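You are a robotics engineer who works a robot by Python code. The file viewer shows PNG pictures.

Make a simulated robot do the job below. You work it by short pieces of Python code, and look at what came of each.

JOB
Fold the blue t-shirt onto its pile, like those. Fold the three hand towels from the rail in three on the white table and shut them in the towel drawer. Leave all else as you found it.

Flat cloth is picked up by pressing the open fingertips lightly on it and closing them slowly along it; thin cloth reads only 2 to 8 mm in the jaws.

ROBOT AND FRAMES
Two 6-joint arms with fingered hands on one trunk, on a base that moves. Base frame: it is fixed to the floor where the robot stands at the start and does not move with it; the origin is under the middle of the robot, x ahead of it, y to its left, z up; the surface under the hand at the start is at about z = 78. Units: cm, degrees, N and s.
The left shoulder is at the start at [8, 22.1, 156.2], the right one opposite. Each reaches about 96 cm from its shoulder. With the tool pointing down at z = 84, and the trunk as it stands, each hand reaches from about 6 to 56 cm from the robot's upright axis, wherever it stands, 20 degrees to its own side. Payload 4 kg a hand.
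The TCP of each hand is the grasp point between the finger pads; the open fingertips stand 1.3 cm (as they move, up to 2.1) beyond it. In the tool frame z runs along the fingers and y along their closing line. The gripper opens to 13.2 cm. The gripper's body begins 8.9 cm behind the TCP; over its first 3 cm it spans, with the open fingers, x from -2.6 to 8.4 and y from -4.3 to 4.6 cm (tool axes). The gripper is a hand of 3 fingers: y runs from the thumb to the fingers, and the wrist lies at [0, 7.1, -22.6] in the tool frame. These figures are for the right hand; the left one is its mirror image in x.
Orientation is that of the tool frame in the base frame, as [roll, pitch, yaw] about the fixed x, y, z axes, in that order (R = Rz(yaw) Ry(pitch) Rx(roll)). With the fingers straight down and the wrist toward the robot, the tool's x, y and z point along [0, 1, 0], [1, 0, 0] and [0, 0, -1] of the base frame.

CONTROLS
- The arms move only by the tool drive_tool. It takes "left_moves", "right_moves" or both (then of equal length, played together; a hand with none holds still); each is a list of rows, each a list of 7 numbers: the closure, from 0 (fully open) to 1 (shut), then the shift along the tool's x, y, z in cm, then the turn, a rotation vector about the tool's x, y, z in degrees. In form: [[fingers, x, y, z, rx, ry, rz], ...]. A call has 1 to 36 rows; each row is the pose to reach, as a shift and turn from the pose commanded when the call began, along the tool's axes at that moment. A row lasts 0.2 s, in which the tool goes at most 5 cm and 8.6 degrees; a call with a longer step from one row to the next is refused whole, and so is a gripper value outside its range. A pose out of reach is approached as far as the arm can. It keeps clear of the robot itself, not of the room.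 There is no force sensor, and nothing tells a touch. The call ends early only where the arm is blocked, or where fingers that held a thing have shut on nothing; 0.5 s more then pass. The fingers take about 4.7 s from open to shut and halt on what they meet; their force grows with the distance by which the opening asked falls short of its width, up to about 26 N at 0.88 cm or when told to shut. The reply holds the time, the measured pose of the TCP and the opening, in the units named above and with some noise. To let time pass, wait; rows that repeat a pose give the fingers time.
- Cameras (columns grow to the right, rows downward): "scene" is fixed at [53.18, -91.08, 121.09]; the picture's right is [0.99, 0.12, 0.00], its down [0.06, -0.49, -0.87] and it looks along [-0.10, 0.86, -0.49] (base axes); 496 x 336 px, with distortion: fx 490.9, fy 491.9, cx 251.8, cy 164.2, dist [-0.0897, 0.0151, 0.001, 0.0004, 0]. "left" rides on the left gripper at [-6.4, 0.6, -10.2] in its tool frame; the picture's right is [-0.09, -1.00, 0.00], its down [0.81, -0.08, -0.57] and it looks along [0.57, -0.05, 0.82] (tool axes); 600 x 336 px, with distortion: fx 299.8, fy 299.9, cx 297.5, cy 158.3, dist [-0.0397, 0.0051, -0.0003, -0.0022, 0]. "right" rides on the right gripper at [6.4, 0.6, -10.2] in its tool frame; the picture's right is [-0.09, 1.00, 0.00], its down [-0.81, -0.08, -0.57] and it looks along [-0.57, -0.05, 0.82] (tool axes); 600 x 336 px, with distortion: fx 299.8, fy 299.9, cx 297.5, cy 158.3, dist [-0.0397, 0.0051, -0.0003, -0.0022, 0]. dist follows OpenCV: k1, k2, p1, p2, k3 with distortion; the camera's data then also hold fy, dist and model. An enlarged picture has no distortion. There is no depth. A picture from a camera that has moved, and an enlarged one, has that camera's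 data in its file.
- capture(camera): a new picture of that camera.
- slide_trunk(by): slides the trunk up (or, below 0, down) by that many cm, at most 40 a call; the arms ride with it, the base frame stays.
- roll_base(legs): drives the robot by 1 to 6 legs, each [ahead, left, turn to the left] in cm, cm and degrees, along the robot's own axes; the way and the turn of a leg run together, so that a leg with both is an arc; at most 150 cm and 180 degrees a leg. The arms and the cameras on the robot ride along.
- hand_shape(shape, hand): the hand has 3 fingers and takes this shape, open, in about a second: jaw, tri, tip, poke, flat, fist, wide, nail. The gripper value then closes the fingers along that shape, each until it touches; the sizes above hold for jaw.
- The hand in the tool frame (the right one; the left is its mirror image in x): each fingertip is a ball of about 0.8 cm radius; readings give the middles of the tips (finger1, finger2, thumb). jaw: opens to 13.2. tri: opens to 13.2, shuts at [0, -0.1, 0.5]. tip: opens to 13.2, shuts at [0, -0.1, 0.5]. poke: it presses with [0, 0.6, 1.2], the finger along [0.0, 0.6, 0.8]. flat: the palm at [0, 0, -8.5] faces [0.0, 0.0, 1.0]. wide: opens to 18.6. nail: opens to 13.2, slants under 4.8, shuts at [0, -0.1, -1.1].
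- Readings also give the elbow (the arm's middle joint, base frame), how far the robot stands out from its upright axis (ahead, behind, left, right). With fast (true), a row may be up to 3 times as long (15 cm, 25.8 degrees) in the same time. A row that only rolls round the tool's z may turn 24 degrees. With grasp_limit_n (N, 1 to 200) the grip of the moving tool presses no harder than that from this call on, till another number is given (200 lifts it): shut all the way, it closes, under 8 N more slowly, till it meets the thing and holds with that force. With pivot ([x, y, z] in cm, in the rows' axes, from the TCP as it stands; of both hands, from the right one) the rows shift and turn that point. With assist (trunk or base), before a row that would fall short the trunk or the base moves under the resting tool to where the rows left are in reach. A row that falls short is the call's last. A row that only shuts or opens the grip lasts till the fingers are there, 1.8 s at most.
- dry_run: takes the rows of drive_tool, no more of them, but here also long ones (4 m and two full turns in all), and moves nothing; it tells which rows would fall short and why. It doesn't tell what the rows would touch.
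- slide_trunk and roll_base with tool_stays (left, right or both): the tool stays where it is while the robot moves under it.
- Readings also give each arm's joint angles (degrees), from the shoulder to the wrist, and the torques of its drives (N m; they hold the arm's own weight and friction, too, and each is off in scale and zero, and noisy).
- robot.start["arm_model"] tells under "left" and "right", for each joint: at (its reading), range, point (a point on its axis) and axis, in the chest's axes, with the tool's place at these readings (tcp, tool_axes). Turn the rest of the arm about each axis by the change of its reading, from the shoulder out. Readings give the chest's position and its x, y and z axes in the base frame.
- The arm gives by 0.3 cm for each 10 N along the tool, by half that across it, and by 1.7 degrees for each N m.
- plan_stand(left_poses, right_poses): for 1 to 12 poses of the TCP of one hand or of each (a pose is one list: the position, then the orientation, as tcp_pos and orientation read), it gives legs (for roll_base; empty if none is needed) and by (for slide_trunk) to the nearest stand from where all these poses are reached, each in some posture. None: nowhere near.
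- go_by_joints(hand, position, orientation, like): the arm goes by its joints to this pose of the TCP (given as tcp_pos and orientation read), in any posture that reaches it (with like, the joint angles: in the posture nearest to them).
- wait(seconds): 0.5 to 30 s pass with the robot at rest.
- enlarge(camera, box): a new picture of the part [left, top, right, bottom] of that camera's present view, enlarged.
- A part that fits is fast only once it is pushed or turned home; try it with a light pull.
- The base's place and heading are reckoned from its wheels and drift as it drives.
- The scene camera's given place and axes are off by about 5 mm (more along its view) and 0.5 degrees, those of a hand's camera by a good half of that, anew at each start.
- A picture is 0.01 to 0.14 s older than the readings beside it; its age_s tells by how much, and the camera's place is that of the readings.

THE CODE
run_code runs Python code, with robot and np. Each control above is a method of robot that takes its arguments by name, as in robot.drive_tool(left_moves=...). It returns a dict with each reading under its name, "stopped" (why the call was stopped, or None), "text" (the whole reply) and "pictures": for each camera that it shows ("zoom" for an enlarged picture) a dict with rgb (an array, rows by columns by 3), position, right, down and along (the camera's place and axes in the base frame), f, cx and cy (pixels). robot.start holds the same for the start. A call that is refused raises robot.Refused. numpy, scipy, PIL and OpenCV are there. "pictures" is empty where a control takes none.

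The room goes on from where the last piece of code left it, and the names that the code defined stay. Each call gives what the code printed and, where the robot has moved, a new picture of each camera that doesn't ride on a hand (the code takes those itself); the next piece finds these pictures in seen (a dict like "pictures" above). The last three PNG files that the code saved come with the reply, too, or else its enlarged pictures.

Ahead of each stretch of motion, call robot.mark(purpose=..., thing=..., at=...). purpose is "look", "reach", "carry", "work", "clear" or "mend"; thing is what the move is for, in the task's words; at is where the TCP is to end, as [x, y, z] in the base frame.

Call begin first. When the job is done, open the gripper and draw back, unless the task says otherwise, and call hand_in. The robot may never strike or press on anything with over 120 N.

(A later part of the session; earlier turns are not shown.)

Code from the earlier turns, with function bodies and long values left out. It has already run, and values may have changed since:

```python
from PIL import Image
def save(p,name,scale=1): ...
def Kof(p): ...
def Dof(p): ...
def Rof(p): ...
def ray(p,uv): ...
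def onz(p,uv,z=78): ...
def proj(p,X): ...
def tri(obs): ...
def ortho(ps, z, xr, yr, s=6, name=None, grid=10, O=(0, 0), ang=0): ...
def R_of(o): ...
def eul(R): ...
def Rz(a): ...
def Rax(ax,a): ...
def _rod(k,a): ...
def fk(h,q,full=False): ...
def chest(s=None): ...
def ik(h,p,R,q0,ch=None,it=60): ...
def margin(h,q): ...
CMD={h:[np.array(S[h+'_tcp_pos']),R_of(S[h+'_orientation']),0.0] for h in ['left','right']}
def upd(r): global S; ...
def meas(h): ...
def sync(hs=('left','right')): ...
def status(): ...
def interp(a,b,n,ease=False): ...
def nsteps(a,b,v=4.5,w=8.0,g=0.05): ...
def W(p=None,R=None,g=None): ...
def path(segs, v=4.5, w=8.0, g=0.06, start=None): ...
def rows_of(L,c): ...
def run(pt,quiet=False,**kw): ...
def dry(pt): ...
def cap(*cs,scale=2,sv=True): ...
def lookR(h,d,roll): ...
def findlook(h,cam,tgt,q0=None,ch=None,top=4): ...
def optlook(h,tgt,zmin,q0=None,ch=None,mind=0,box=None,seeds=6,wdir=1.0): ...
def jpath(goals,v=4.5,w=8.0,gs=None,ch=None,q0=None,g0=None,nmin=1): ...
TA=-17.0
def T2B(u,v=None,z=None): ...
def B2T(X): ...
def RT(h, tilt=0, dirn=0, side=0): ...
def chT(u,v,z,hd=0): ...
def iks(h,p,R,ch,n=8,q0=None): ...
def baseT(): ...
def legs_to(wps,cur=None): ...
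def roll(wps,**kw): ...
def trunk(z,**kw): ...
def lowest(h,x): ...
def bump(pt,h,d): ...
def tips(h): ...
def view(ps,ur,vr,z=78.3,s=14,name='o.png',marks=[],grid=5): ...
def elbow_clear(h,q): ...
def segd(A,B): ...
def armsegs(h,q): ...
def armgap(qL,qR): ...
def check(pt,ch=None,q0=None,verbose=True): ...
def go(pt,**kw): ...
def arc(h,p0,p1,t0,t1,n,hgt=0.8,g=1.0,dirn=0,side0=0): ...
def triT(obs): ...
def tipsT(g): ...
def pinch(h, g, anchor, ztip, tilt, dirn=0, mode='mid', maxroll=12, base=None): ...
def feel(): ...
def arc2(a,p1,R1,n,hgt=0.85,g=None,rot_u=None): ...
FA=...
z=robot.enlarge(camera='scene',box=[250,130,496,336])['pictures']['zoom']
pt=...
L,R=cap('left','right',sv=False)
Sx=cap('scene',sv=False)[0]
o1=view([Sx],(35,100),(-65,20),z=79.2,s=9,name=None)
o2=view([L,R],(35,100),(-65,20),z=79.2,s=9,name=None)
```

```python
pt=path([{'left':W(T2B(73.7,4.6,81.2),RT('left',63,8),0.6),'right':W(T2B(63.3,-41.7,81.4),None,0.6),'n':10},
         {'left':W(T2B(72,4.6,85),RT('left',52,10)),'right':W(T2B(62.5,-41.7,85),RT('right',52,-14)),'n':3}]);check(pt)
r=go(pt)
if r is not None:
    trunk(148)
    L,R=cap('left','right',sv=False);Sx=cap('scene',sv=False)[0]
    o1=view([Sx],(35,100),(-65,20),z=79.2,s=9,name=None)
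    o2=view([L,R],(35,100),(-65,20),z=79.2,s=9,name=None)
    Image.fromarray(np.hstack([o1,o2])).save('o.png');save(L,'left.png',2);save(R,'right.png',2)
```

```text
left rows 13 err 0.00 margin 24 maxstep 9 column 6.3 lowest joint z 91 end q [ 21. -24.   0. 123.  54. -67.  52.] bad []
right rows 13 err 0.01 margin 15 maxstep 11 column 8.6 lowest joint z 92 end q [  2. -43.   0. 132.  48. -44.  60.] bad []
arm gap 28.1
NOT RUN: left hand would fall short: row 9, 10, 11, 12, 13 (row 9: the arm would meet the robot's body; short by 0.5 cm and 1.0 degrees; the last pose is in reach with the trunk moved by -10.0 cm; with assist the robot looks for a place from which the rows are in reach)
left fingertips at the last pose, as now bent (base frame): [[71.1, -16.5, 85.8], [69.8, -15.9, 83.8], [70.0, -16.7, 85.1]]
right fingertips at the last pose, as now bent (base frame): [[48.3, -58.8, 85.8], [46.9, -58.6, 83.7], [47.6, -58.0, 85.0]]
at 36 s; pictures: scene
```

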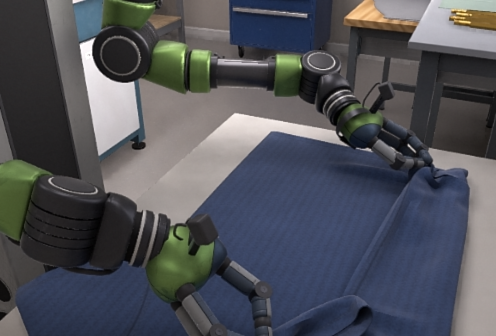

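```python
pt=path([{'left':W(T2B(73.8,4.4,81.2),RT('left',62,17),0.6),'right':W(T2B(63.3,-41.7,81.4),None,0.6),'n':10},
         {'left':W(T2B(73,4.4,85),RT('left',50,20)),'right':W(T2B(62.5,-41.7,85),RT('right',52,-14)),'n':3}]);check(pt)
r=go(pt)
if r is not None:
    trunk(148)
    L,R=cap('left','right',sv=False);Sx=cap('scene',sv=False)[0]
    o1=view([Sx],(35,100),(-65,20),z=79.2,s=9,name=None)
    o2=view([L,R],(35,100),(-65,20),z=79.2,s=9,name=None)
    Image.fromarray(np.hstack([o1,o2])).save('o.png');save(L,'left.png',2);save(R,'right.png',2)
```

```text
left rows 13 err 0.02 margin 23 maxstep 11 column 7.0 lowest joint z 91 end q [ 12. -24.   0. 124.  43. -55.  68.] bad []
right rows 13 err 0.01 margin 15 maxstep 11 column 8.6 lowest joint z 92 end q [  2. -43.   0. 132.  48. -44.  60.] bad []
arm gap 29.0
NOT RUN: left hand would fall short: row 5, 6, 7, 8, 9, 10, 11, 12, 13 (row 5: the arm would meet the robot's body; short by 0.4 cm and 3.0 degrees; another posture of the arm reaches the last pose; with assist the robot looks for a place from which the rows are in reach)
left fingertips at the last pose, as now bent (base frame): [[72.0, -16.8, 85.8], [70.6, -16.5, 83.8], [70.9, -17.3, 85.1]]
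right fingertips at the last pose, as now bent (base frame): [[48.3, -58.8, 85.8], [46.9, -58.6, 83.7], [47.6, -58.0, 85.0]]
at 36 s; pictures: scene
```

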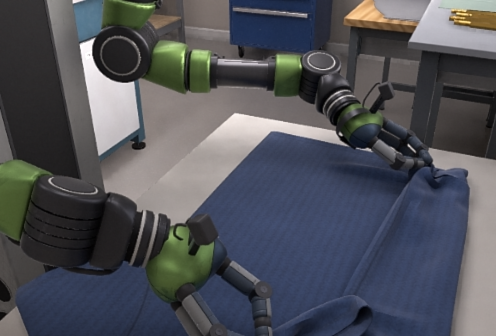

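```python
pt=path([{'left':W(T2B(74,4.4,81.2),RT('left',54,0),0.6),'right':W(T2B(63.3,-41.7,81.4),None,0.6),'n':10},
         {'left':W(T2B(73,4.4,85),RT('left',38,0)),'right':W(T2B(62.5,-41.7,85),RT('right',45,-14)),'n':3}]);check(pt)
r=go(pt)
if r is not None:
    trunk(148)
    L,R=cap('left','right',sv=False);Sx=cap('scene',sv=False)[0]
    o1=view([Sx],(35,100),(-65,20),z=79.2,s=9,name=None)
    o2=view([L,R],(35,100),(-65,20),z=79.2,s=9,name=None)
    Image.fromarray(np.hstack([o1,o2])).save('o.png');save(L,'left.png',2);save(R,'right.png',2)
```

```text
left rows 13 err 0.01 margin 24 maxstep 9 column 8.2 lowest joint z 91 end q [ 22. -13.   0. 121.  51. -91.  62.] bad []
right rows 13 err 0.02 margin 12 maxstep 16 column 8.1 lowest joint z 92 end q [  4. -40.   0. 135.  42. -53.  70.] bad []
arm gap 29.0
t 39.7 stopped None base [17.29, -28.16, -17.2] chest z 133.01
  left [71.12, -17.17, 84.98] [-180.0, 37.8, 163.1] gap 5.14 q [22.8, -13.2, 0.0, 121.6, 50.7, -90.8, 62.2] cmd-meas [-0.02  0.03  0.02]
  right [47.58, -58.18, 84.91] [179.7, -45.1, -30.7] gap 5.16 q [3.4, -40.9, 0.0, 135.0, 42.2, -52.4, 69.6] cmd-meas [-0.    0.03  0.09]
t 42.2 stopped None base [17.29, -28.16, -17.2] chest z 147.98
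  left [71.14, -17.18, 99.87] [-180.0, 37.8, 163.1] gap 5.14 q [22.9, -13.2, 0.0, 121.4, 50.8, -90.8, 62.1] cmd-meas [0. 0. 0.]
  right [47.65, -58.2, 99.87] [179.7, -45.2, -30.7] gap 5.16 q [3.4, -40.8, 0.0, 135.0, 42.2, -52.4, 69.6] cmd-meas [0. 0. 0.]
pic 21 left [ 70.19 -16.32 111.82] [ 0.03 -0.07 -1.  ]
pic 22 right [ 45.04 -57.35 111.54] [ 0.18 -0.05 -0.98]
pic 23 scene [ 53.18 -91.08 121.09] [-0.1   0.86 -0.49]
at 42 s; pictures: scene, o.png, left.png, right.png
```

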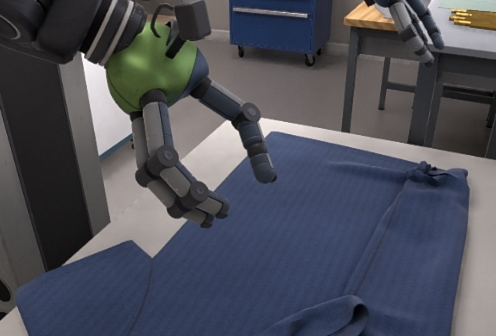

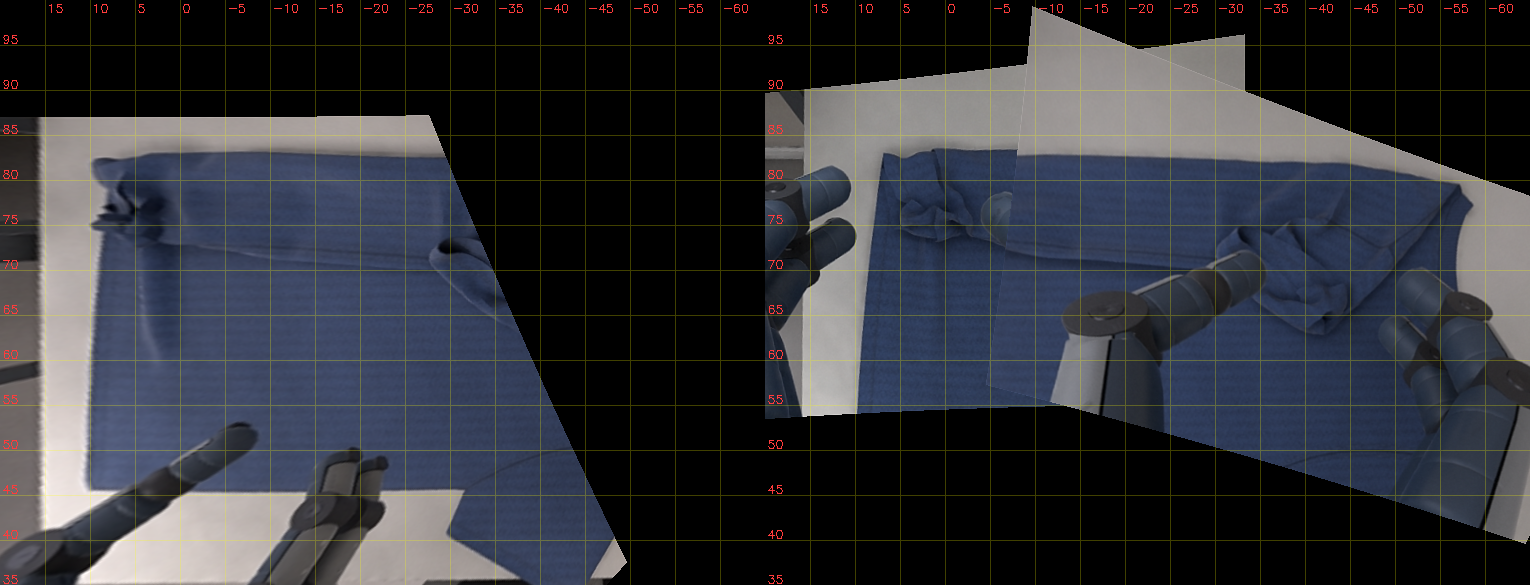

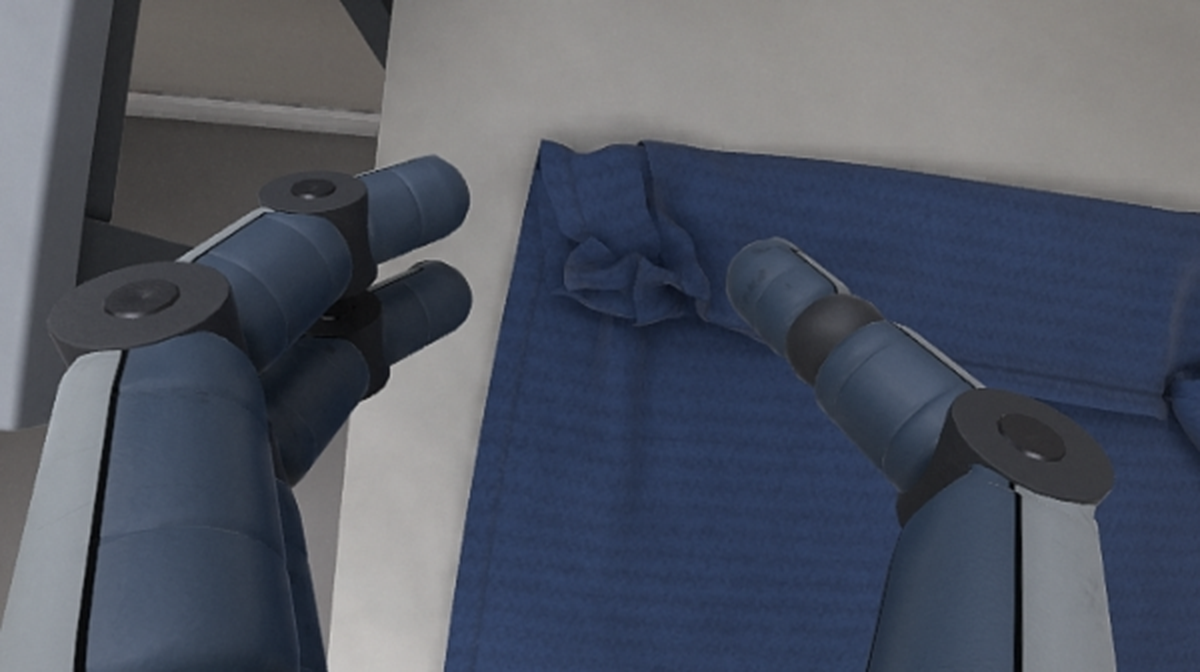

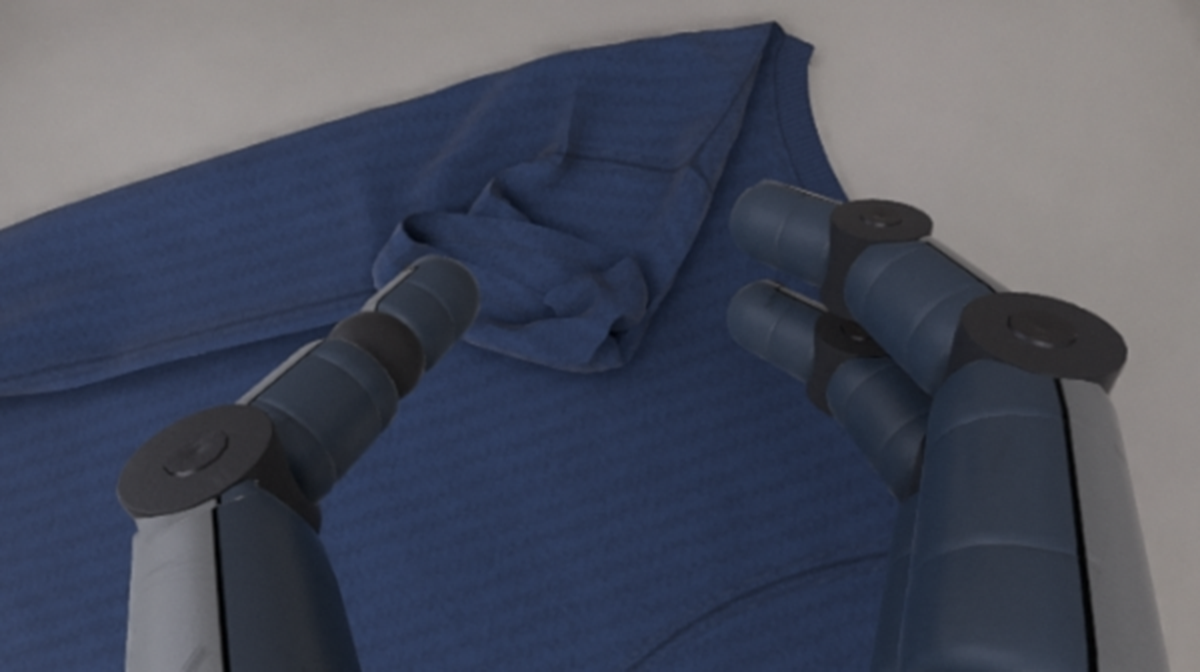

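```python
def RV(ang): return Rz(TA)@Rax([0,1,0],-ang)@Rz(-TA)   # fingers swing toward +u by ang
def RU(ang): return Rz(TA)@Rax([1,0,0],ang)@Rz(-TA)    # fingers swing toward +v by ang
for su in (0,4,8):
    ch=chT(su,-21.9,148)
    for h,p,R in [('left',(47,7,79.6),RT('left',0,45)),('right',(36,-42,79.6),RT('right',0,-65)),('right',(36,-42,79.6),RT('right',0,-50)),('right',(36,-42,79.6),RV(20)@RT('right',0,-55))]:
        q,e=ik(h,T2B(*p),R,[10,-10,0,90,20,-70,120],ch,it=100);print(su,h,q.round(0),'%.2f'%e,'col %.1f'%elbow_clear(h,q))
for su in (18,22,25):
    ch=chT(su,-21.9,148)
    for h,p,R in [('left',(64,6,81.5),RV(-40)@RT('left',0,45)),('left',(64,6,81.5),RV(-25)@RT('left',0,45)),('right',(74,-43,82),RV(-45)@RT('right',0,-65)),('right',(74,-43,82),RV(-30)@RT('right',0,-65))]:
        q,e=ik(h,T2B(*p),R,[10,20,0,60,20,-90,120],ch,it=100);print(su,h,q.round(0),'%.2f'%e,'col %.1f'%elbow_clear(h,q),'wrist',B2T(T2B(*p)+R@[0,7.1,-22.6]).round(0))
```

```text
0 left [ 20.  -2.   0.  84.  39. -68. 105.] 0.00 col 17.3
0 right [  2. -23.   0. 103.  24. -45. 141.] 0.01 col 9.7
0 right [  6. -22.   0. 102.  34. -55. 121.] 0.00 col 9.4
0 right [  7. -31.   0. 101.  59. -32.  92.] 0.00 col 7.7
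4 left [ 22.  -8.   0.  90.  39. -70. 103.] 0.00 col 16.3
4 right [  2. -29.   0. 106.  25. -43. 140.] 0.00 col 9.0
4 right [  7. -28.   0. 105.  36. -54. 118.] 0.00 col 7.9
4 right [  9. -36.   0. 103.  64. -32.  85.] 0.00 col 6.6
8 left [ 25. -13.   0.  95.  40. -71. 100.] 0.00 col 12.7
8 right [  3. -35.   0. 109.  27. -41. 137.] 0.00 col 8.7
8 right [  9. -33.   0. 108.  37. -53. 114.] 0.02 col 7.0
8 right [ 14. -41.   0. 105.  70. -35.  76.] 0.02 col 4.2
18 left [ 13.  23.   0.  51.  24. -90. 128.] 0.00 col 17.3 wrist [ 75.  11. 102.]
18 left [ 15.  11.   0.  72.  27. -86. 124.] 0.02 col 17.3 wrist [ 69.  11. 104.]
18 right [  2.  51.   0.   2.  17. -61. 151.] 2.33 col 17.1 wrist [ 85. -46. 103.]
18 right [  2.  29.   0.  45.  17. -69. 152.] 0.00 col 17.1 wrist [ 80. -46. 105.]
22 left [ 14.  15.   0.  63.  24. -94. 129.] 0.01 col 17.3 wrist [ 75.  11. 102.]
22 left [ 16.   5.   0.  80.  27. -88. 123.] 0.00 col 17.3 wrist [ 69.  11. 104.]
22 right [  2.  40.   0.  23.  16. -71. 153.] 0.01 col 17.1 wrist [ 85. -46. 103.]
22 right [  2.  20.   0.  60.  17. -74. 154.] 0.00 col 17.1 wrist [ 80. -46. 105.]
25 left [ 15.  10.   0.  70.  24. -96. 129.] 0.00 col 17.3 wrist [ 75.  11. 102.]
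25 left [ 17.  -0.   0.  85.  27. -89. 123.] 0.01 col 17.3 wrist [ 69.  11. 104.]
25 right [  2.  28.   0.  43.  16. -80. 156.] 0.00 col 17.1 wrist [ 85. -46. 103.]
25 right [  2.  15.   0.  68.  17. -77. 154.] 0.00 col 17.1 wrist [ 80. -46. 105.]
at 42 s; pictures: none, as the robot has not moved
```

```python
robot.mark(purpose='reach',thing='blue t-shirt (near hem corner and near sleeve)',at=list(map(float,T2B(35.5,-42,84))))
roll([(2,-21.9,0)])
qL,e=ik('left',T2B(46,8,84.5),RT('left',0,45),[20,-2,0,84,39,-68,105.])
qR,e=ik('right',T2B(35.5,-42,84.5),RT('right',0,-65),[2,-23,0,103,24,-45,141.])
pt=jpath({'left':qL,'right':qR},gs={'left':0.7,'right':0.62},nmin=8);check(pt)
print([round(lowest(h,x),1) for h in pt for x in pt[h]])
r=go(pt)
L,R=cap('left','right')
o1=view([L],(30,60),(-5,20),name=None,marks=B2T(tips('left')),s=18);o2=view([R],(22,52),(-57,-25),name=None,marks=B2T(tips('right')),s=18)
Image.fromarray(np.hstack([o1,o2])).save('o.png')
```

```text
legs [[-22.8, -0.1, 0.2]]
t 44.2 stopped None base [-4.3, -21.67, -16.6] chest z 147.98
  left [49.92, -10.67, 99.75] [-180.0, 37.7, 163.3] gap 5.14 q [22.9, -13.2, 0.0, 121.5, 50.8, -90.8, 62.2] cmd-meas [0. 0. 0.]
  right [26.61, -51.78, 99.79] [179.7, -45.0, -30.4] gap 5.16 q [3.4, -40.8, 0.0, 135.0, 42.2, -52.5, 69.6] cmd-meas [0. 0. 0.]
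baseT [  2.22 -21.98   0.4 ]
left rows 9 err 0.00 margin 26 maxstep 5 column 13.3 lowest joint z 107 end q [ 22.  -7.   0.  98.  38. -77. 108.] bad []
right rows 9 err 0.00 margin 15 maxstep 8 column 8.1 lowest joint z 107 end q [  3. -29.   0. 115.  23. -51. 143.] bad []
arm gap 31.0
[np.float64(95.8), np.float64(93.8), np.float64(92.0), np.float64(90.3), np.float64(88.7), np.float64(87.2), np.float64(85.8), np.float64(84.4), np.float64(83.2), np.float64(95.5), np.float64(93.3), np.float64(91.3), np.float64(89.6), np.float64(88.0), np.float64(86.6), np.float64(85.3), np.float64(84.2), np.float64(83.2)]
t 47.2 stopped None base [-4.3, -21.67, -16.6] chest z 147.98
  left [45.96, -5.71, 84.67] [-179.7, 0.1, -151.9] gap 4.0 q [22.9, -7.7, 0.0, 98.9, 38.0, -76.8, 107.7] cmd-meas [ 0.36 -0.08 -0.17]
  right [21.41, -50.47, 84.67] [-179.7, -0.2, -81.8] gap 5.02 q [3.1, -29.9, 0.0, 115.6, 22.9, -51.1, 142.9] cmd-meas [ 0.25 -0.08 -0.17]
pic 24 left [51.28 -2.18 94.84] [-0.48 -0.32 -0.82]
pic 25 right [ 21.67 -56.92  94.8 ] [-0.03  0.57 -0.82]
at 47 s; pictures: scene, left.png, right.png, o.png
```

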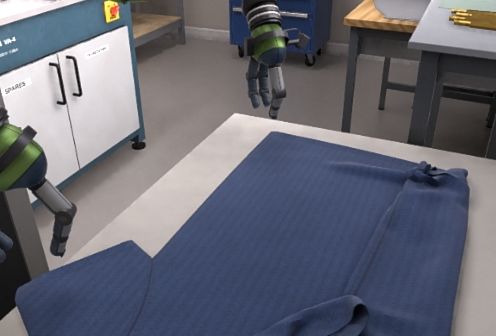

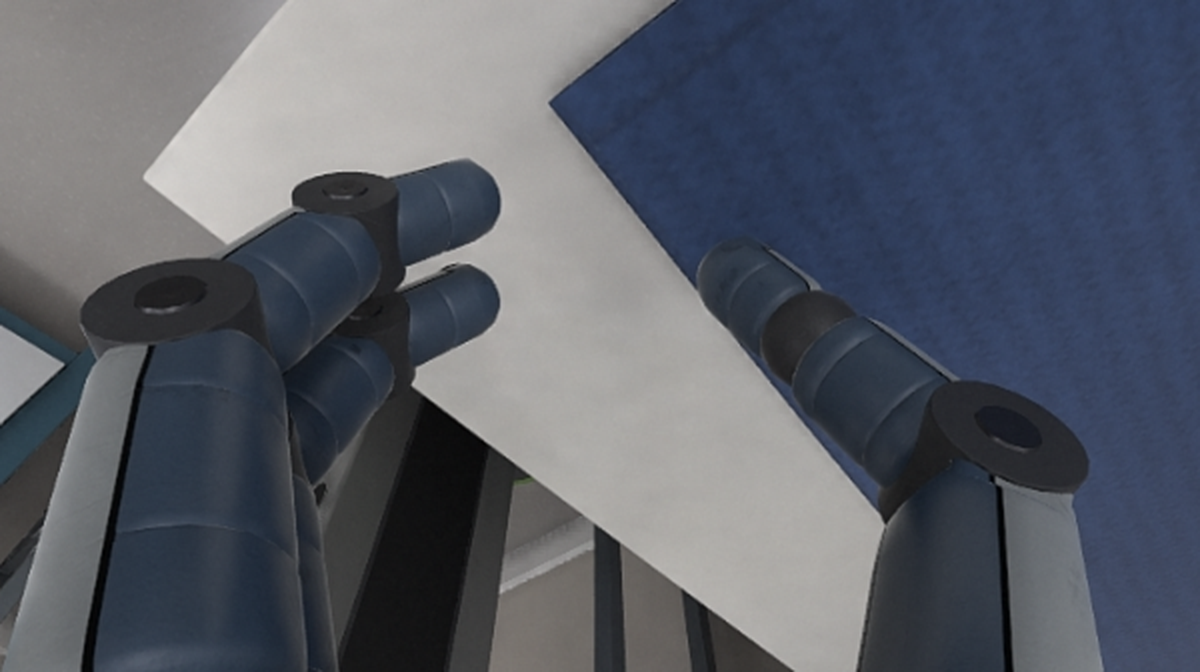

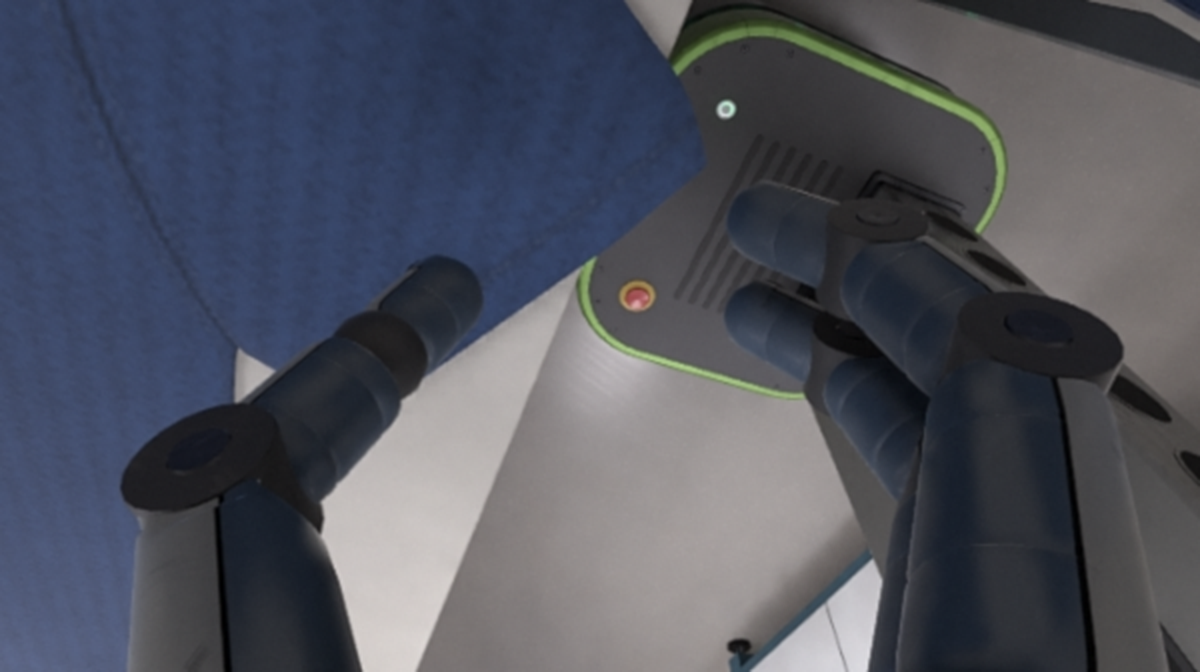

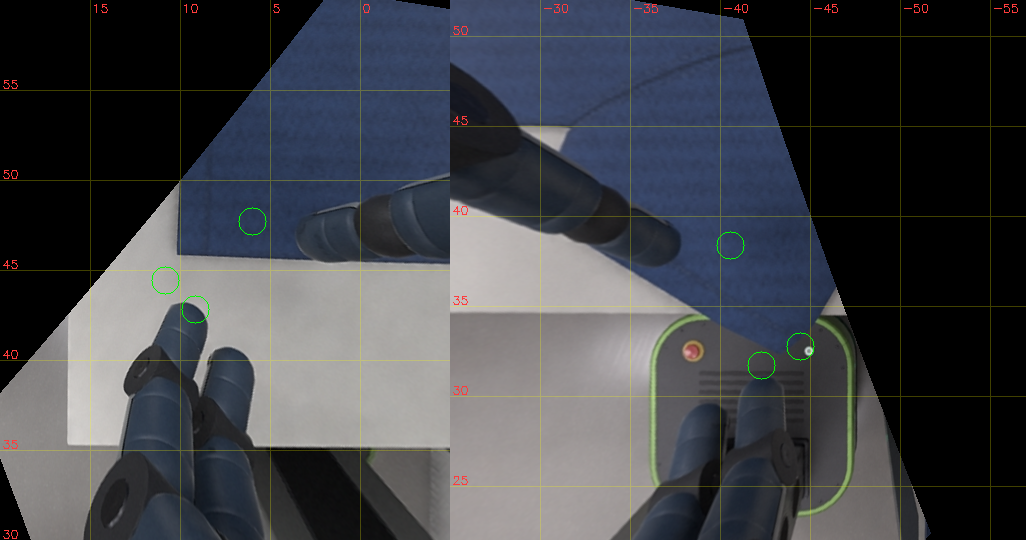

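```python
def pinch(h,g,anchor,ztip,tilt=0,dirn=0,mode='mid',maxroll=12,base=None,dz=0):
    # ztip: centre height of the lowest tip; dz: thumb above the lower finger
    tp=tipsT(g);best=None;B=RT(h,tilt,dirn) if base is None else base
    ax=np.cross(B[:,1],[0,0,1.]);ax/=np.linalg.norm(ax)
    for s in np.arange(-maxroll,maxroll+0.01,0.1):
        R=_rod(ax,np.radians(s))@B
        z=(tp@R.T)[:,2];e=abs(z[2]-min(z[:2])-dz)
        if best is None or e<best[0]:best=(e,R)
    R=best[1];w=tp@R.T
    a={'thumb':w[2],'fingers':w[:2].mean(0),'mid':(w[2]+w[:2].mean(0))/2}[mode]
    p=T2B(anchor[0],anchor[1],0)-a;p[2]=ztip-w[:,2].min()
    return [p,R,g]
AL=(49.2,6.6);AR=(39.3,-41.3)
pl=lambda g,z=78.8:pinch('left',g,AL,z,0,45,'thumb',maxroll=3,dz=0.25)
pr=lambda g,z=79.05:pinch('right',g,AR,z,0,-65,'thumb',maxroll=3)
pt=path([{'left':pl(0.7,80),'right':pr(0.7,80.2),'n':3},{'left':pl(0.7),'right':pr(0.7),'n':3}]);check(pt)
r=go(pt);feel()
```

```text
left rows 6 err 0.00 margin 40 maxstep 4 column 17.3 lowest joint z 102 end q [ 23.  -3.   0.  85.  41. -70. 101.] bad []
right rows 6 err 0.02 margin 30 maxstep 4 column 8.7 lowest joint z 102 end q [  4. -24.   0. 104.  24. -47. 140.] bad []
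arm gap 32.1
t 49.2 stopped None base [-4.3, -21.67, -16.6] chest z 147.98
  left [47.27, -5.46, 79.59] [-178.7, 0.0, -152.0] gap 4.0 q [23.7, -4.5, 0.0, 86.9, 40.9, -70.4, 101.1] cmd-meas [ 0.37 -0.09 -0.23]
  right [22.46, -51.29, 79.64] [179.2, -0.1, -81.8] gap 3.88 q [3.8, -25.6, 0.0, 104.7, 24.8, -46.2, 139.1] cmd-meas [ 0.24 -0.09 -0.15]
left tips [[45.61, 11.4, 79.05], [43.97, 9.77, 79.1], [48.86, 6.61, 79.28]] cmd-meas z -0.23 tq [-0.06, 7.49, 1.16, 7.36, 0.39, 0.21, -0.3] ft [[-1.14, 2.83, 0.48], [1.18, 2.84, 0.43], [-0.05, -2.85, 0.37]] gap 4.0
right tips [[34.41, -44.79, 79.06], [33.39, -42.6, 79.0], [39.1, -41.31, 79.15]] cmd-meas z -0.15 tq [-0.15, -1.44, 0.45, 7.07, 0.13, 0.25, 0.01] ft [[1.21, 2.84, 0.62], [-1.21, 2.83, 0.68], [0.06, -2.88, 0.45]] gap 3.88
at 49 s; pictures: scene
```

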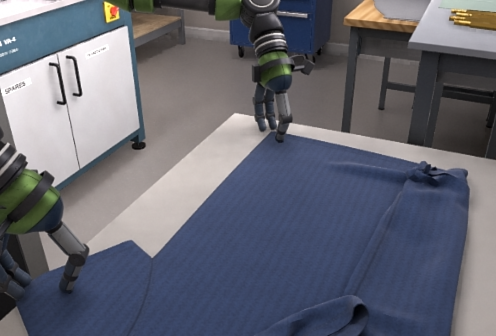

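```python
CMD['left'][0]=CMD['left'][0]-np.array([0.36,-0.08,-0.19]);CMD['right'][0]=CMD['right'][0]-np.array([0.25,-0.08,-0.16])
robot.mark(purpose='work',thing='blue t-shirt (pinch the near side)',at=list(map(float,T2B(38,-42,79.5))))
gs=np.r_[0.7,np.arange(0.728,0.99,0.028),1.0]
pt={'left':[pl(g,78.8+(g-0.7)*0.4) for g in gs],'right':[pr(g,78.98) for g in gs]}
r=go(pt);feel()
L,R=cap('left','right')
```

```text
t 52.4 stopped None base [-4.3, -21.67, -16.6] chest z 147.98
  left [48.57, -7.29, 79.46] [-177.0, 0.3, -152.0] gap 0.29 q [21.4, -3.3, 0.0, 85.0, 42.4, -67.8, 101.5] cmd-meas [-0.   -0.01  0.  ]
  right [24.62, -51.11, 79.39] [177.3, 0.1, -81.8] gap 0.76 q [0.6, -21.7, 0.0, 102.1, 20.8, -47.8, 144.8] cmd-meas [0.06 0.01 0.05]
left tips [[49.22, 8.3, 79.26], [47.52, 6.54, 79.23], [48.61, 7.15, 79.57]] cmd-meas z 0.00 tq [0.7, 8.99, 1.7, 7.8, 0.55, 0.02, -0.32] ft [[-1.21, 0.32, 0.19], [1.24, 0.27, 0.21], [0.03, -0.08, -0.11]] gap 0.29
right tips [[38.84, -42.8, 79.26], [37.41, -40.96, 79.13], [38.74, -41.57, 79.57]] cmd-meas z 0.05 tq [-0.12, 1.45, 0.11, 6.26, 0.15, 0.38, 0.0] ft [[1.17, 0.15, 0.14], [-1.11, 0.65, 0.29], [0.01, -0.27, -0.19]] gap 0.76
pic 26 left [53.63 -3.35 89.61] [-0.46 -0.35 -0.82]
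pic 27 right [ 25.43 -57.52  89.53] [-0.07  0.57 -0.82]
at 53 s; pictures: scene, left.png, right.png
```

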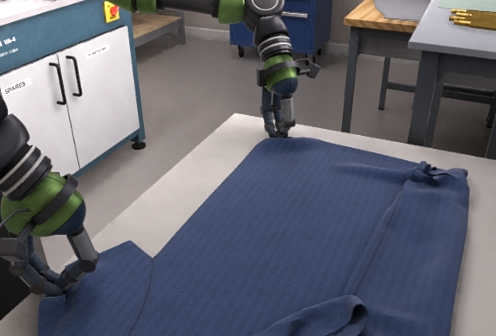

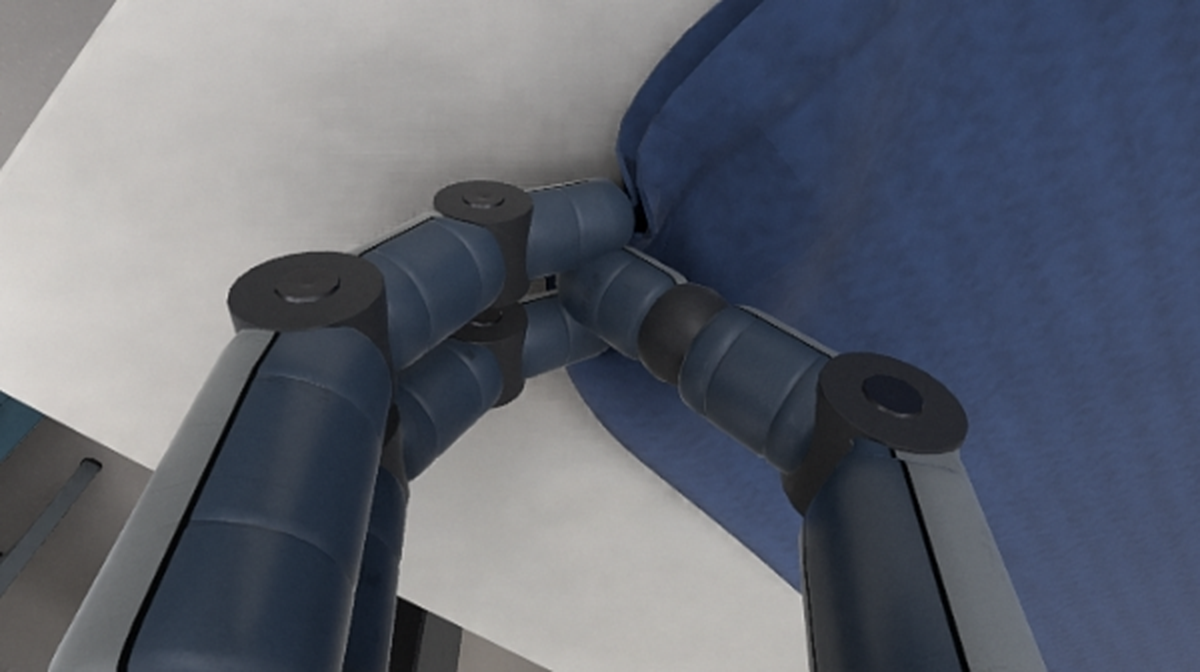

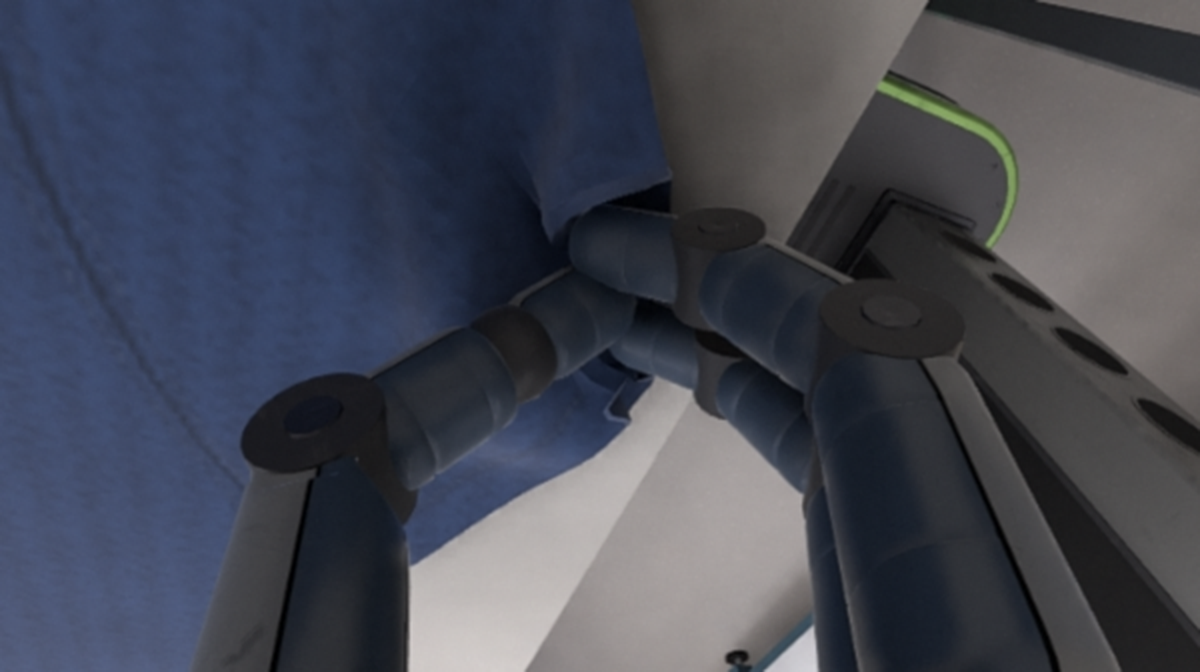

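```python
NA={'left':arc2(CMD['left'],T2B(62.2,6.8,81.2),RV(-32)@RT('left',0,52),16,hgt=0.85),'right':arc2(CMD['right'],T2B(70.6,-42,81.8),RV(-38)@RT('right',0,-65),26,hgt=0.85)}
robot.mark(purpose='work',thing='blue t-shirt (fold the near side in)',at=list(map(float,NA['right'][-1][0])))
pt={'left':NA['left'][:8],'right':NA['right'][1:9]};check(pt)
print(B2T(pt['left'][-1][0]),B2T(pt['right'][-1][0]),B2T(NA['right'][16][0]))
r=go(pt)
L,R=cap('left','right')
```

```text
left rows 8 err 0.00 margin 34 maxstep 5 column 17.3 lowest joint z 103 end q [ 14.  15.   0.  75.  29. -81. 126.] bad []
right rows 8 err 0.00 margin 15 maxstep 9 column 10.8 lowest joint z 106 end q [  1.  -2.   0. 106.  16. -83. 157.] bad []
arm gap 32.2
[55.39  7.01 86.12] [ 47.12 -41.75  92.13] [ 62.02 -41.91  93.23]
STOPPED stopped in row 5 (left hand): the held thing left the tool; the commanded pose is now the measured one
t: 55.4
left_tcp_pos: [51.22, -8.14, 84.42]
left_orientation: [174.9, -5.9, -149.6]
left_finger_gap: 0.0
left_shape: jaw
left_fingertips: [[-1.16, 0.37, 0.5], [1.23, 0.5, 0.5], [-0.05, -0.48, 0.38]]
left_joint angles: [17.2, 4.3, 0.0, 86.4, 33.4, -78.2, 118.4]
left_joint torques: [-0.31, 11.71, 1.0, 7.1, 0.33, 0.14, -0.16]
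left_elbow: [16.2, -2.8, 110.9]
right_tcp_pos: [28.11, -52.26, 88.31]
right_orientation: [170.0, 3.5, -82.2]
right_finger_gap: 0.68
right_shape: jaw
right_fingertips: [[1.3, 0.1, 0.06], [-1.11, 0.65, 0.29], [0.01, -0.27, -0.19]]
right_joint angles: [0.8, -13.1, 0.0, 111.4, 16.0, -72.5, 154.3]
right_joint torques: [-1.05, 4.12, -0.04, 7.7, 0.14, 0.17, 0.1]
right_elbow: [-7.7, -43.7, 110.6]
left joints allow a turn about the tool's z of: [60.0, -40.0]
right joints allow a turn about the tool's z of: [10.0, -70.0]
trunk travel left (down, up): [-73.2, 10.8]
robot x, y, heading: [-4.3, -21.67, -16.6]
stands out: [57.0, 29.0, 41.0, 29.0]
chest position: [-4.11, -21.77, 147.98]
chest axes: [[0.9574, -0.2886, -0.002], [0.2886, 0.9575, -0.0002], [0.0019, -0.0004, 1.0]]
stopped in row 5 (left hand): the held thing left the tool; the commanded pose is now the measured one
pic 28 left [57.74 -4.72 93.93] [-0.57 -0.31 -0.76]
pic 29 right [ 30.23 -59.09  97.97] [-0.17  0.6  -0.78]
at 56 s; pictures: scene, left.png, right.png
```

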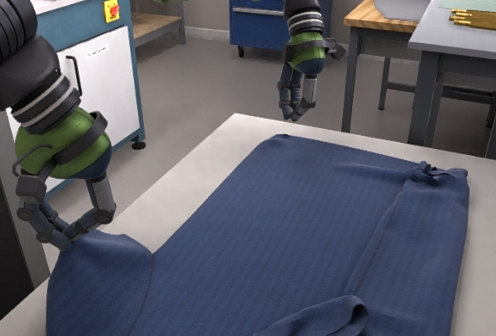

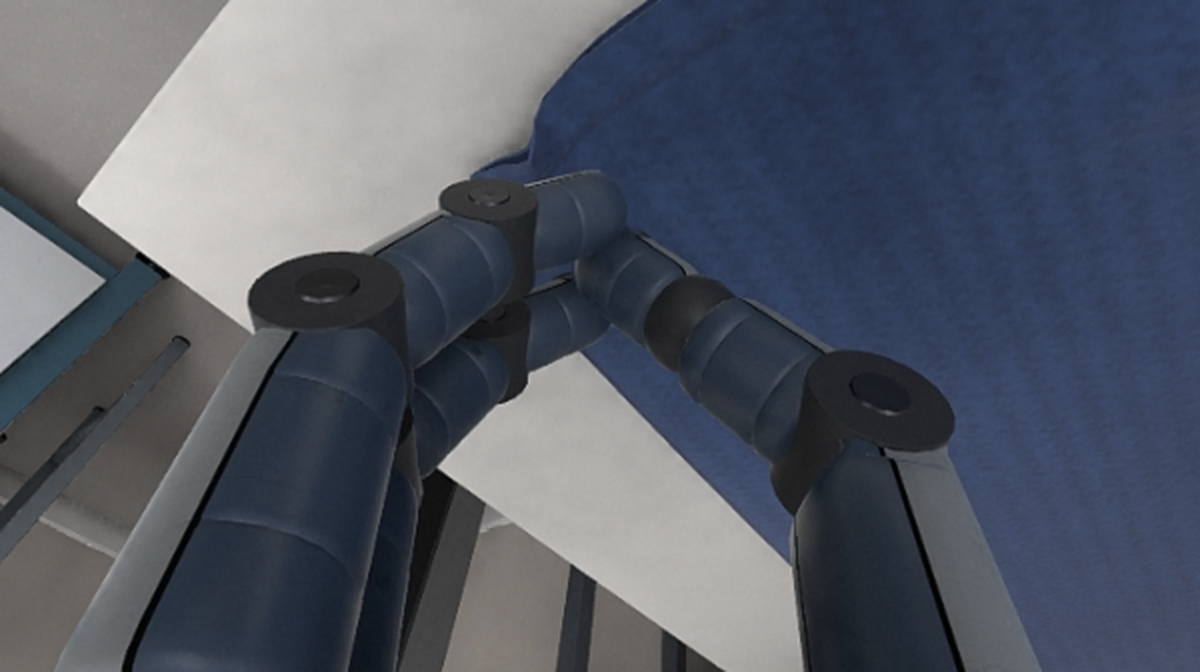

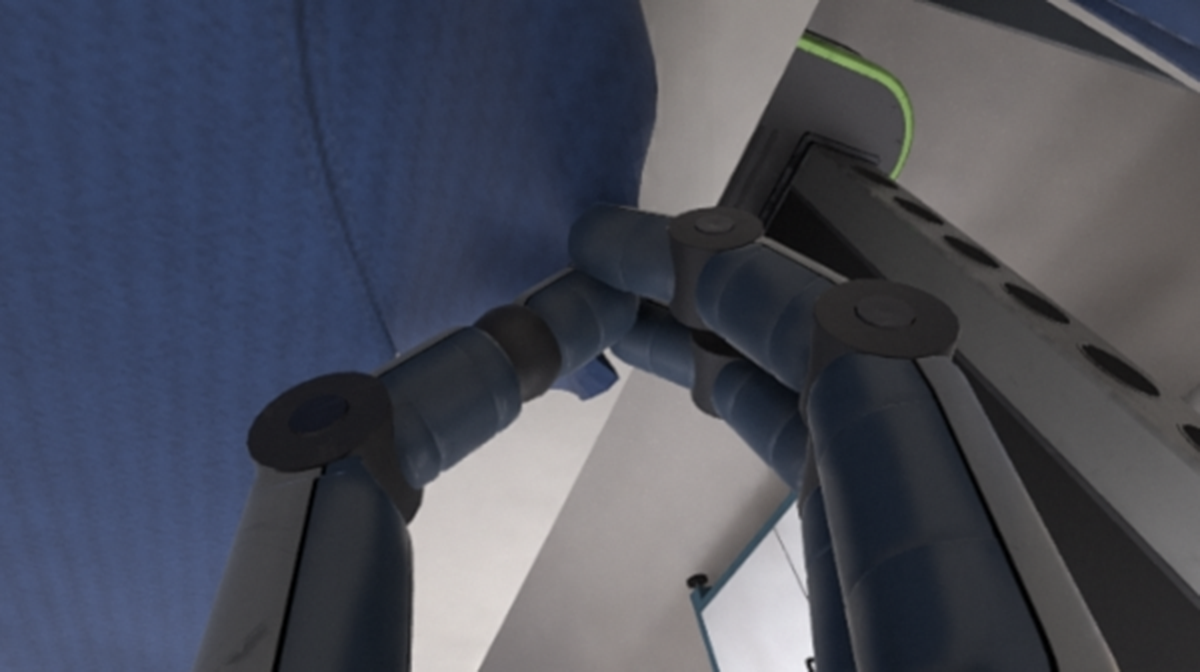

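```python
CMD['left'][2]=1.0;CMD['right'][2]=1.0
Sx=cap('scene',sv=False)[0]
z=robot.enlarge(camera='scene',box=[235,110,325,170])['pictures']['zoom'];save(z,'z1.png',2)
o1=view([L],(35,65),(-10,20),name=None,s=18,z=78.5);o2=view([z],(35,65),(-10,20),name=None,s=18,z=78.5)
Image.fromarray(np.hstack([o1,o2])).save('o.png')
```

```text
pic 30 scene [ 53.18 -91.08 121.09] [-0.1   0.86 -0.49]
at 59 s; pictures: z1.png, o.png
```

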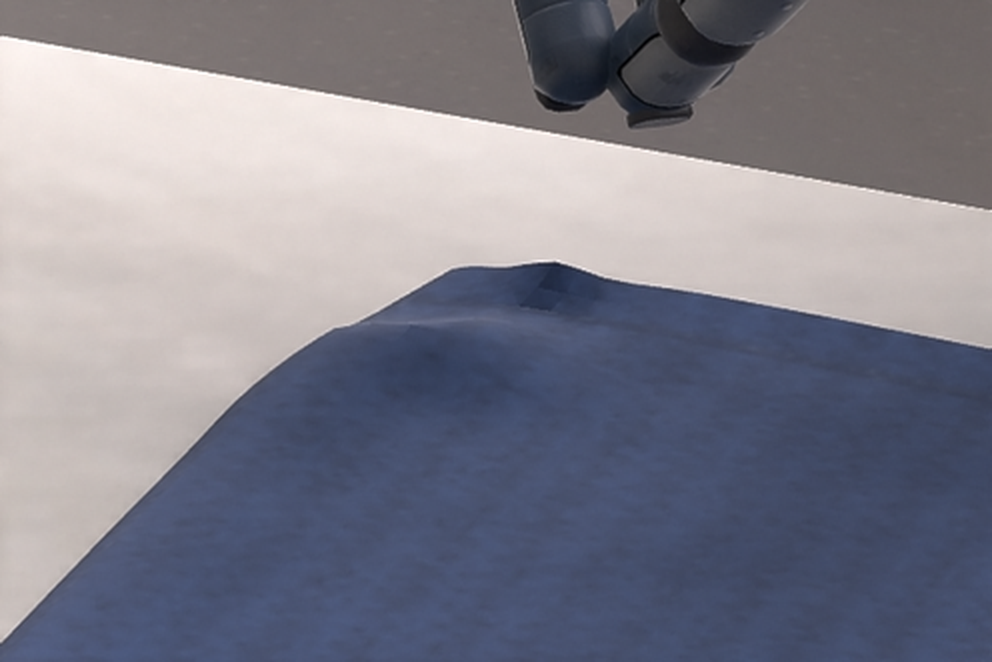

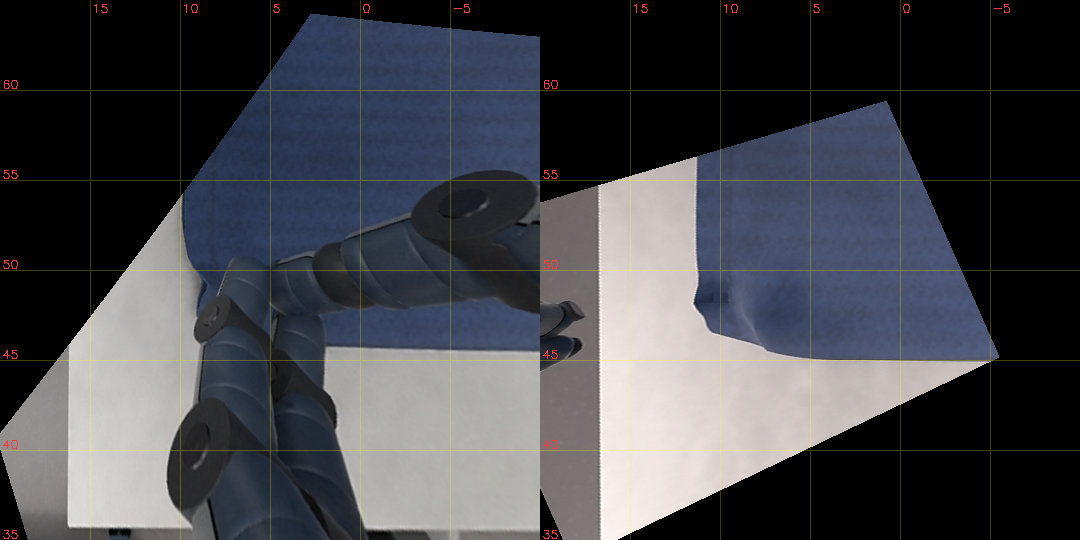

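```python
AL=(48.9,5.3)
pl=lambda g,z=79.0:pinch('left',g,AL,z,0,25,'mid',maxroll=3)
robot.mark(purpose='mend',thing='blue t-shirt (near hem corner)',at=list(map(float,T2B(48.9,5.3,79.5))))
pt=path([{'left':pl(0.7,81),'g':0.04},{'left':pl(0.7),'n':3}]);check(pt)
r=go(pt);feel()
```

```text
left rows 11 err 0.02 margin 33 maxstep 3 column 17.3 lowest joint z 102 end q [ 17.   1.   0.  81.  39. -79.  91.] bad []
t 62.1 stopped None base [-4.3, -21.67, -16.6] chest z 147.99
  left [48.3, -9.29, 79.63] [178.9, 0.2, -172.2] gap 4.0 q [17.1, 0.6, 0.0, 82.0, 39.3, -79.4, 91.0] cmd-meas [ 0.01  0.07 -0.19]
  right [28.07, -52.27, 88.32] [170.0, 3.5, -82.2] gap 0.3 q [0.7, -13.0, 0.0, 111.3, 16.0, -72.5, 154.3] cmd-meas [ 0.04  0.01 -0.01]
left tips [[48.82, 8.34, 79.18], [46.61, 7.23, 79.21], [50.14, 2.78, 79.23]] cmd-meas z -0.19 tq [0.79, 8.93, 0.49, 4.99, 0.2, 0.2, -0.23] ft [[-1.22, 2.84, 0.51], [1.25, 2.76, 0.47], [-0.09, -2.76, 0.35]] gap 4.0
right tips [[42.45, -42.92, 88.08], [40.89, -41.07, 88.12], [42.3, -41.64, 88.36]] cmd-meas z -0.01 tq [-0.62, 4.27, -0.27, 7.26, 0.19, 0.21, 0.08] ft [[1.18, 0.15, 0.2], [-1.15, 0.76, 0.41], [-0.05, -0.21, -0.07]] gap 0.3
at 62 s; pictures: scene
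```

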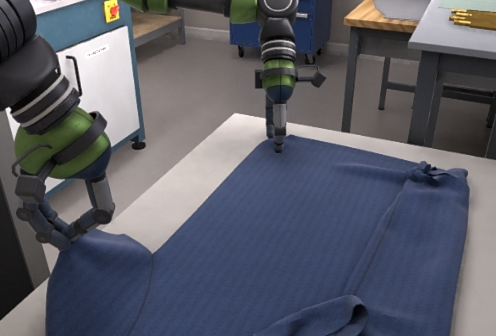

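```python
gs=np.r_[np.arange(0.728,0.99,0.028),1.0]
pt={'left':[pl(g,79.0) for g in gs],'right':[list(CMD['right']) for g in gs]}
r=go(pt);feel()
L,R=cap('left','right')
```

```text
t 64.7 stopped None base [-4.3, -21.67, -16.6] chest z 147.98
  left [48.28, -9.24, 79.44] [176.9, -0.1, -172.2] gap 0.55 q [16.0, 0.8, 0.0, 81.9, 37.3, -79.0, 92.5] cmd-meas [0.03 0.   0.02]
  right [28.12, -52.26, 88.31] [170.0, 3.5, -82.2] gap 0.29 q [0.7, -13.0, 0.0, 111.3, 16.0, -72.5, 154.3] cmd-meas [-0.01  0.    0.  ]
left tips [[49.79, 6.2, 79.27], [47.62, 5.21, 79.27], [48.91, 5.24, 79.63]] cmd-meas z 0.02 tq [0.18, 10.25, 0.72, 7.08, 0.57, 0.16, -0.28] ft [[-1.22, 0.44, 0.19], [1.17, 0.45, 0.2], [-0.02, -0.04, -0.19]] gap 0.55
right tips [[42.49, -42.89, 88.07], [41.08, -40.93, 88.11], [42.35, -41.62, 88.35]] cmd-meas z 0.00 tq [-0.84, 3.65, 0.1, 7.37, 0.22, 0.26, 0.09] ft [[1.18, 0.15, 0.2], [-1.19, 0.59, 0.38], [-0.05, -0.21, -0.07]] gap 0.29
pic 31 left [54.64 -8.36 89.59] [-0.57 -0.09 -0.82]
pic 32 right [ 30.24 -59.09  97.96] [-0.17  0.6  -0.78]
at 65 s; pictures: scene, left.png, right.png
```

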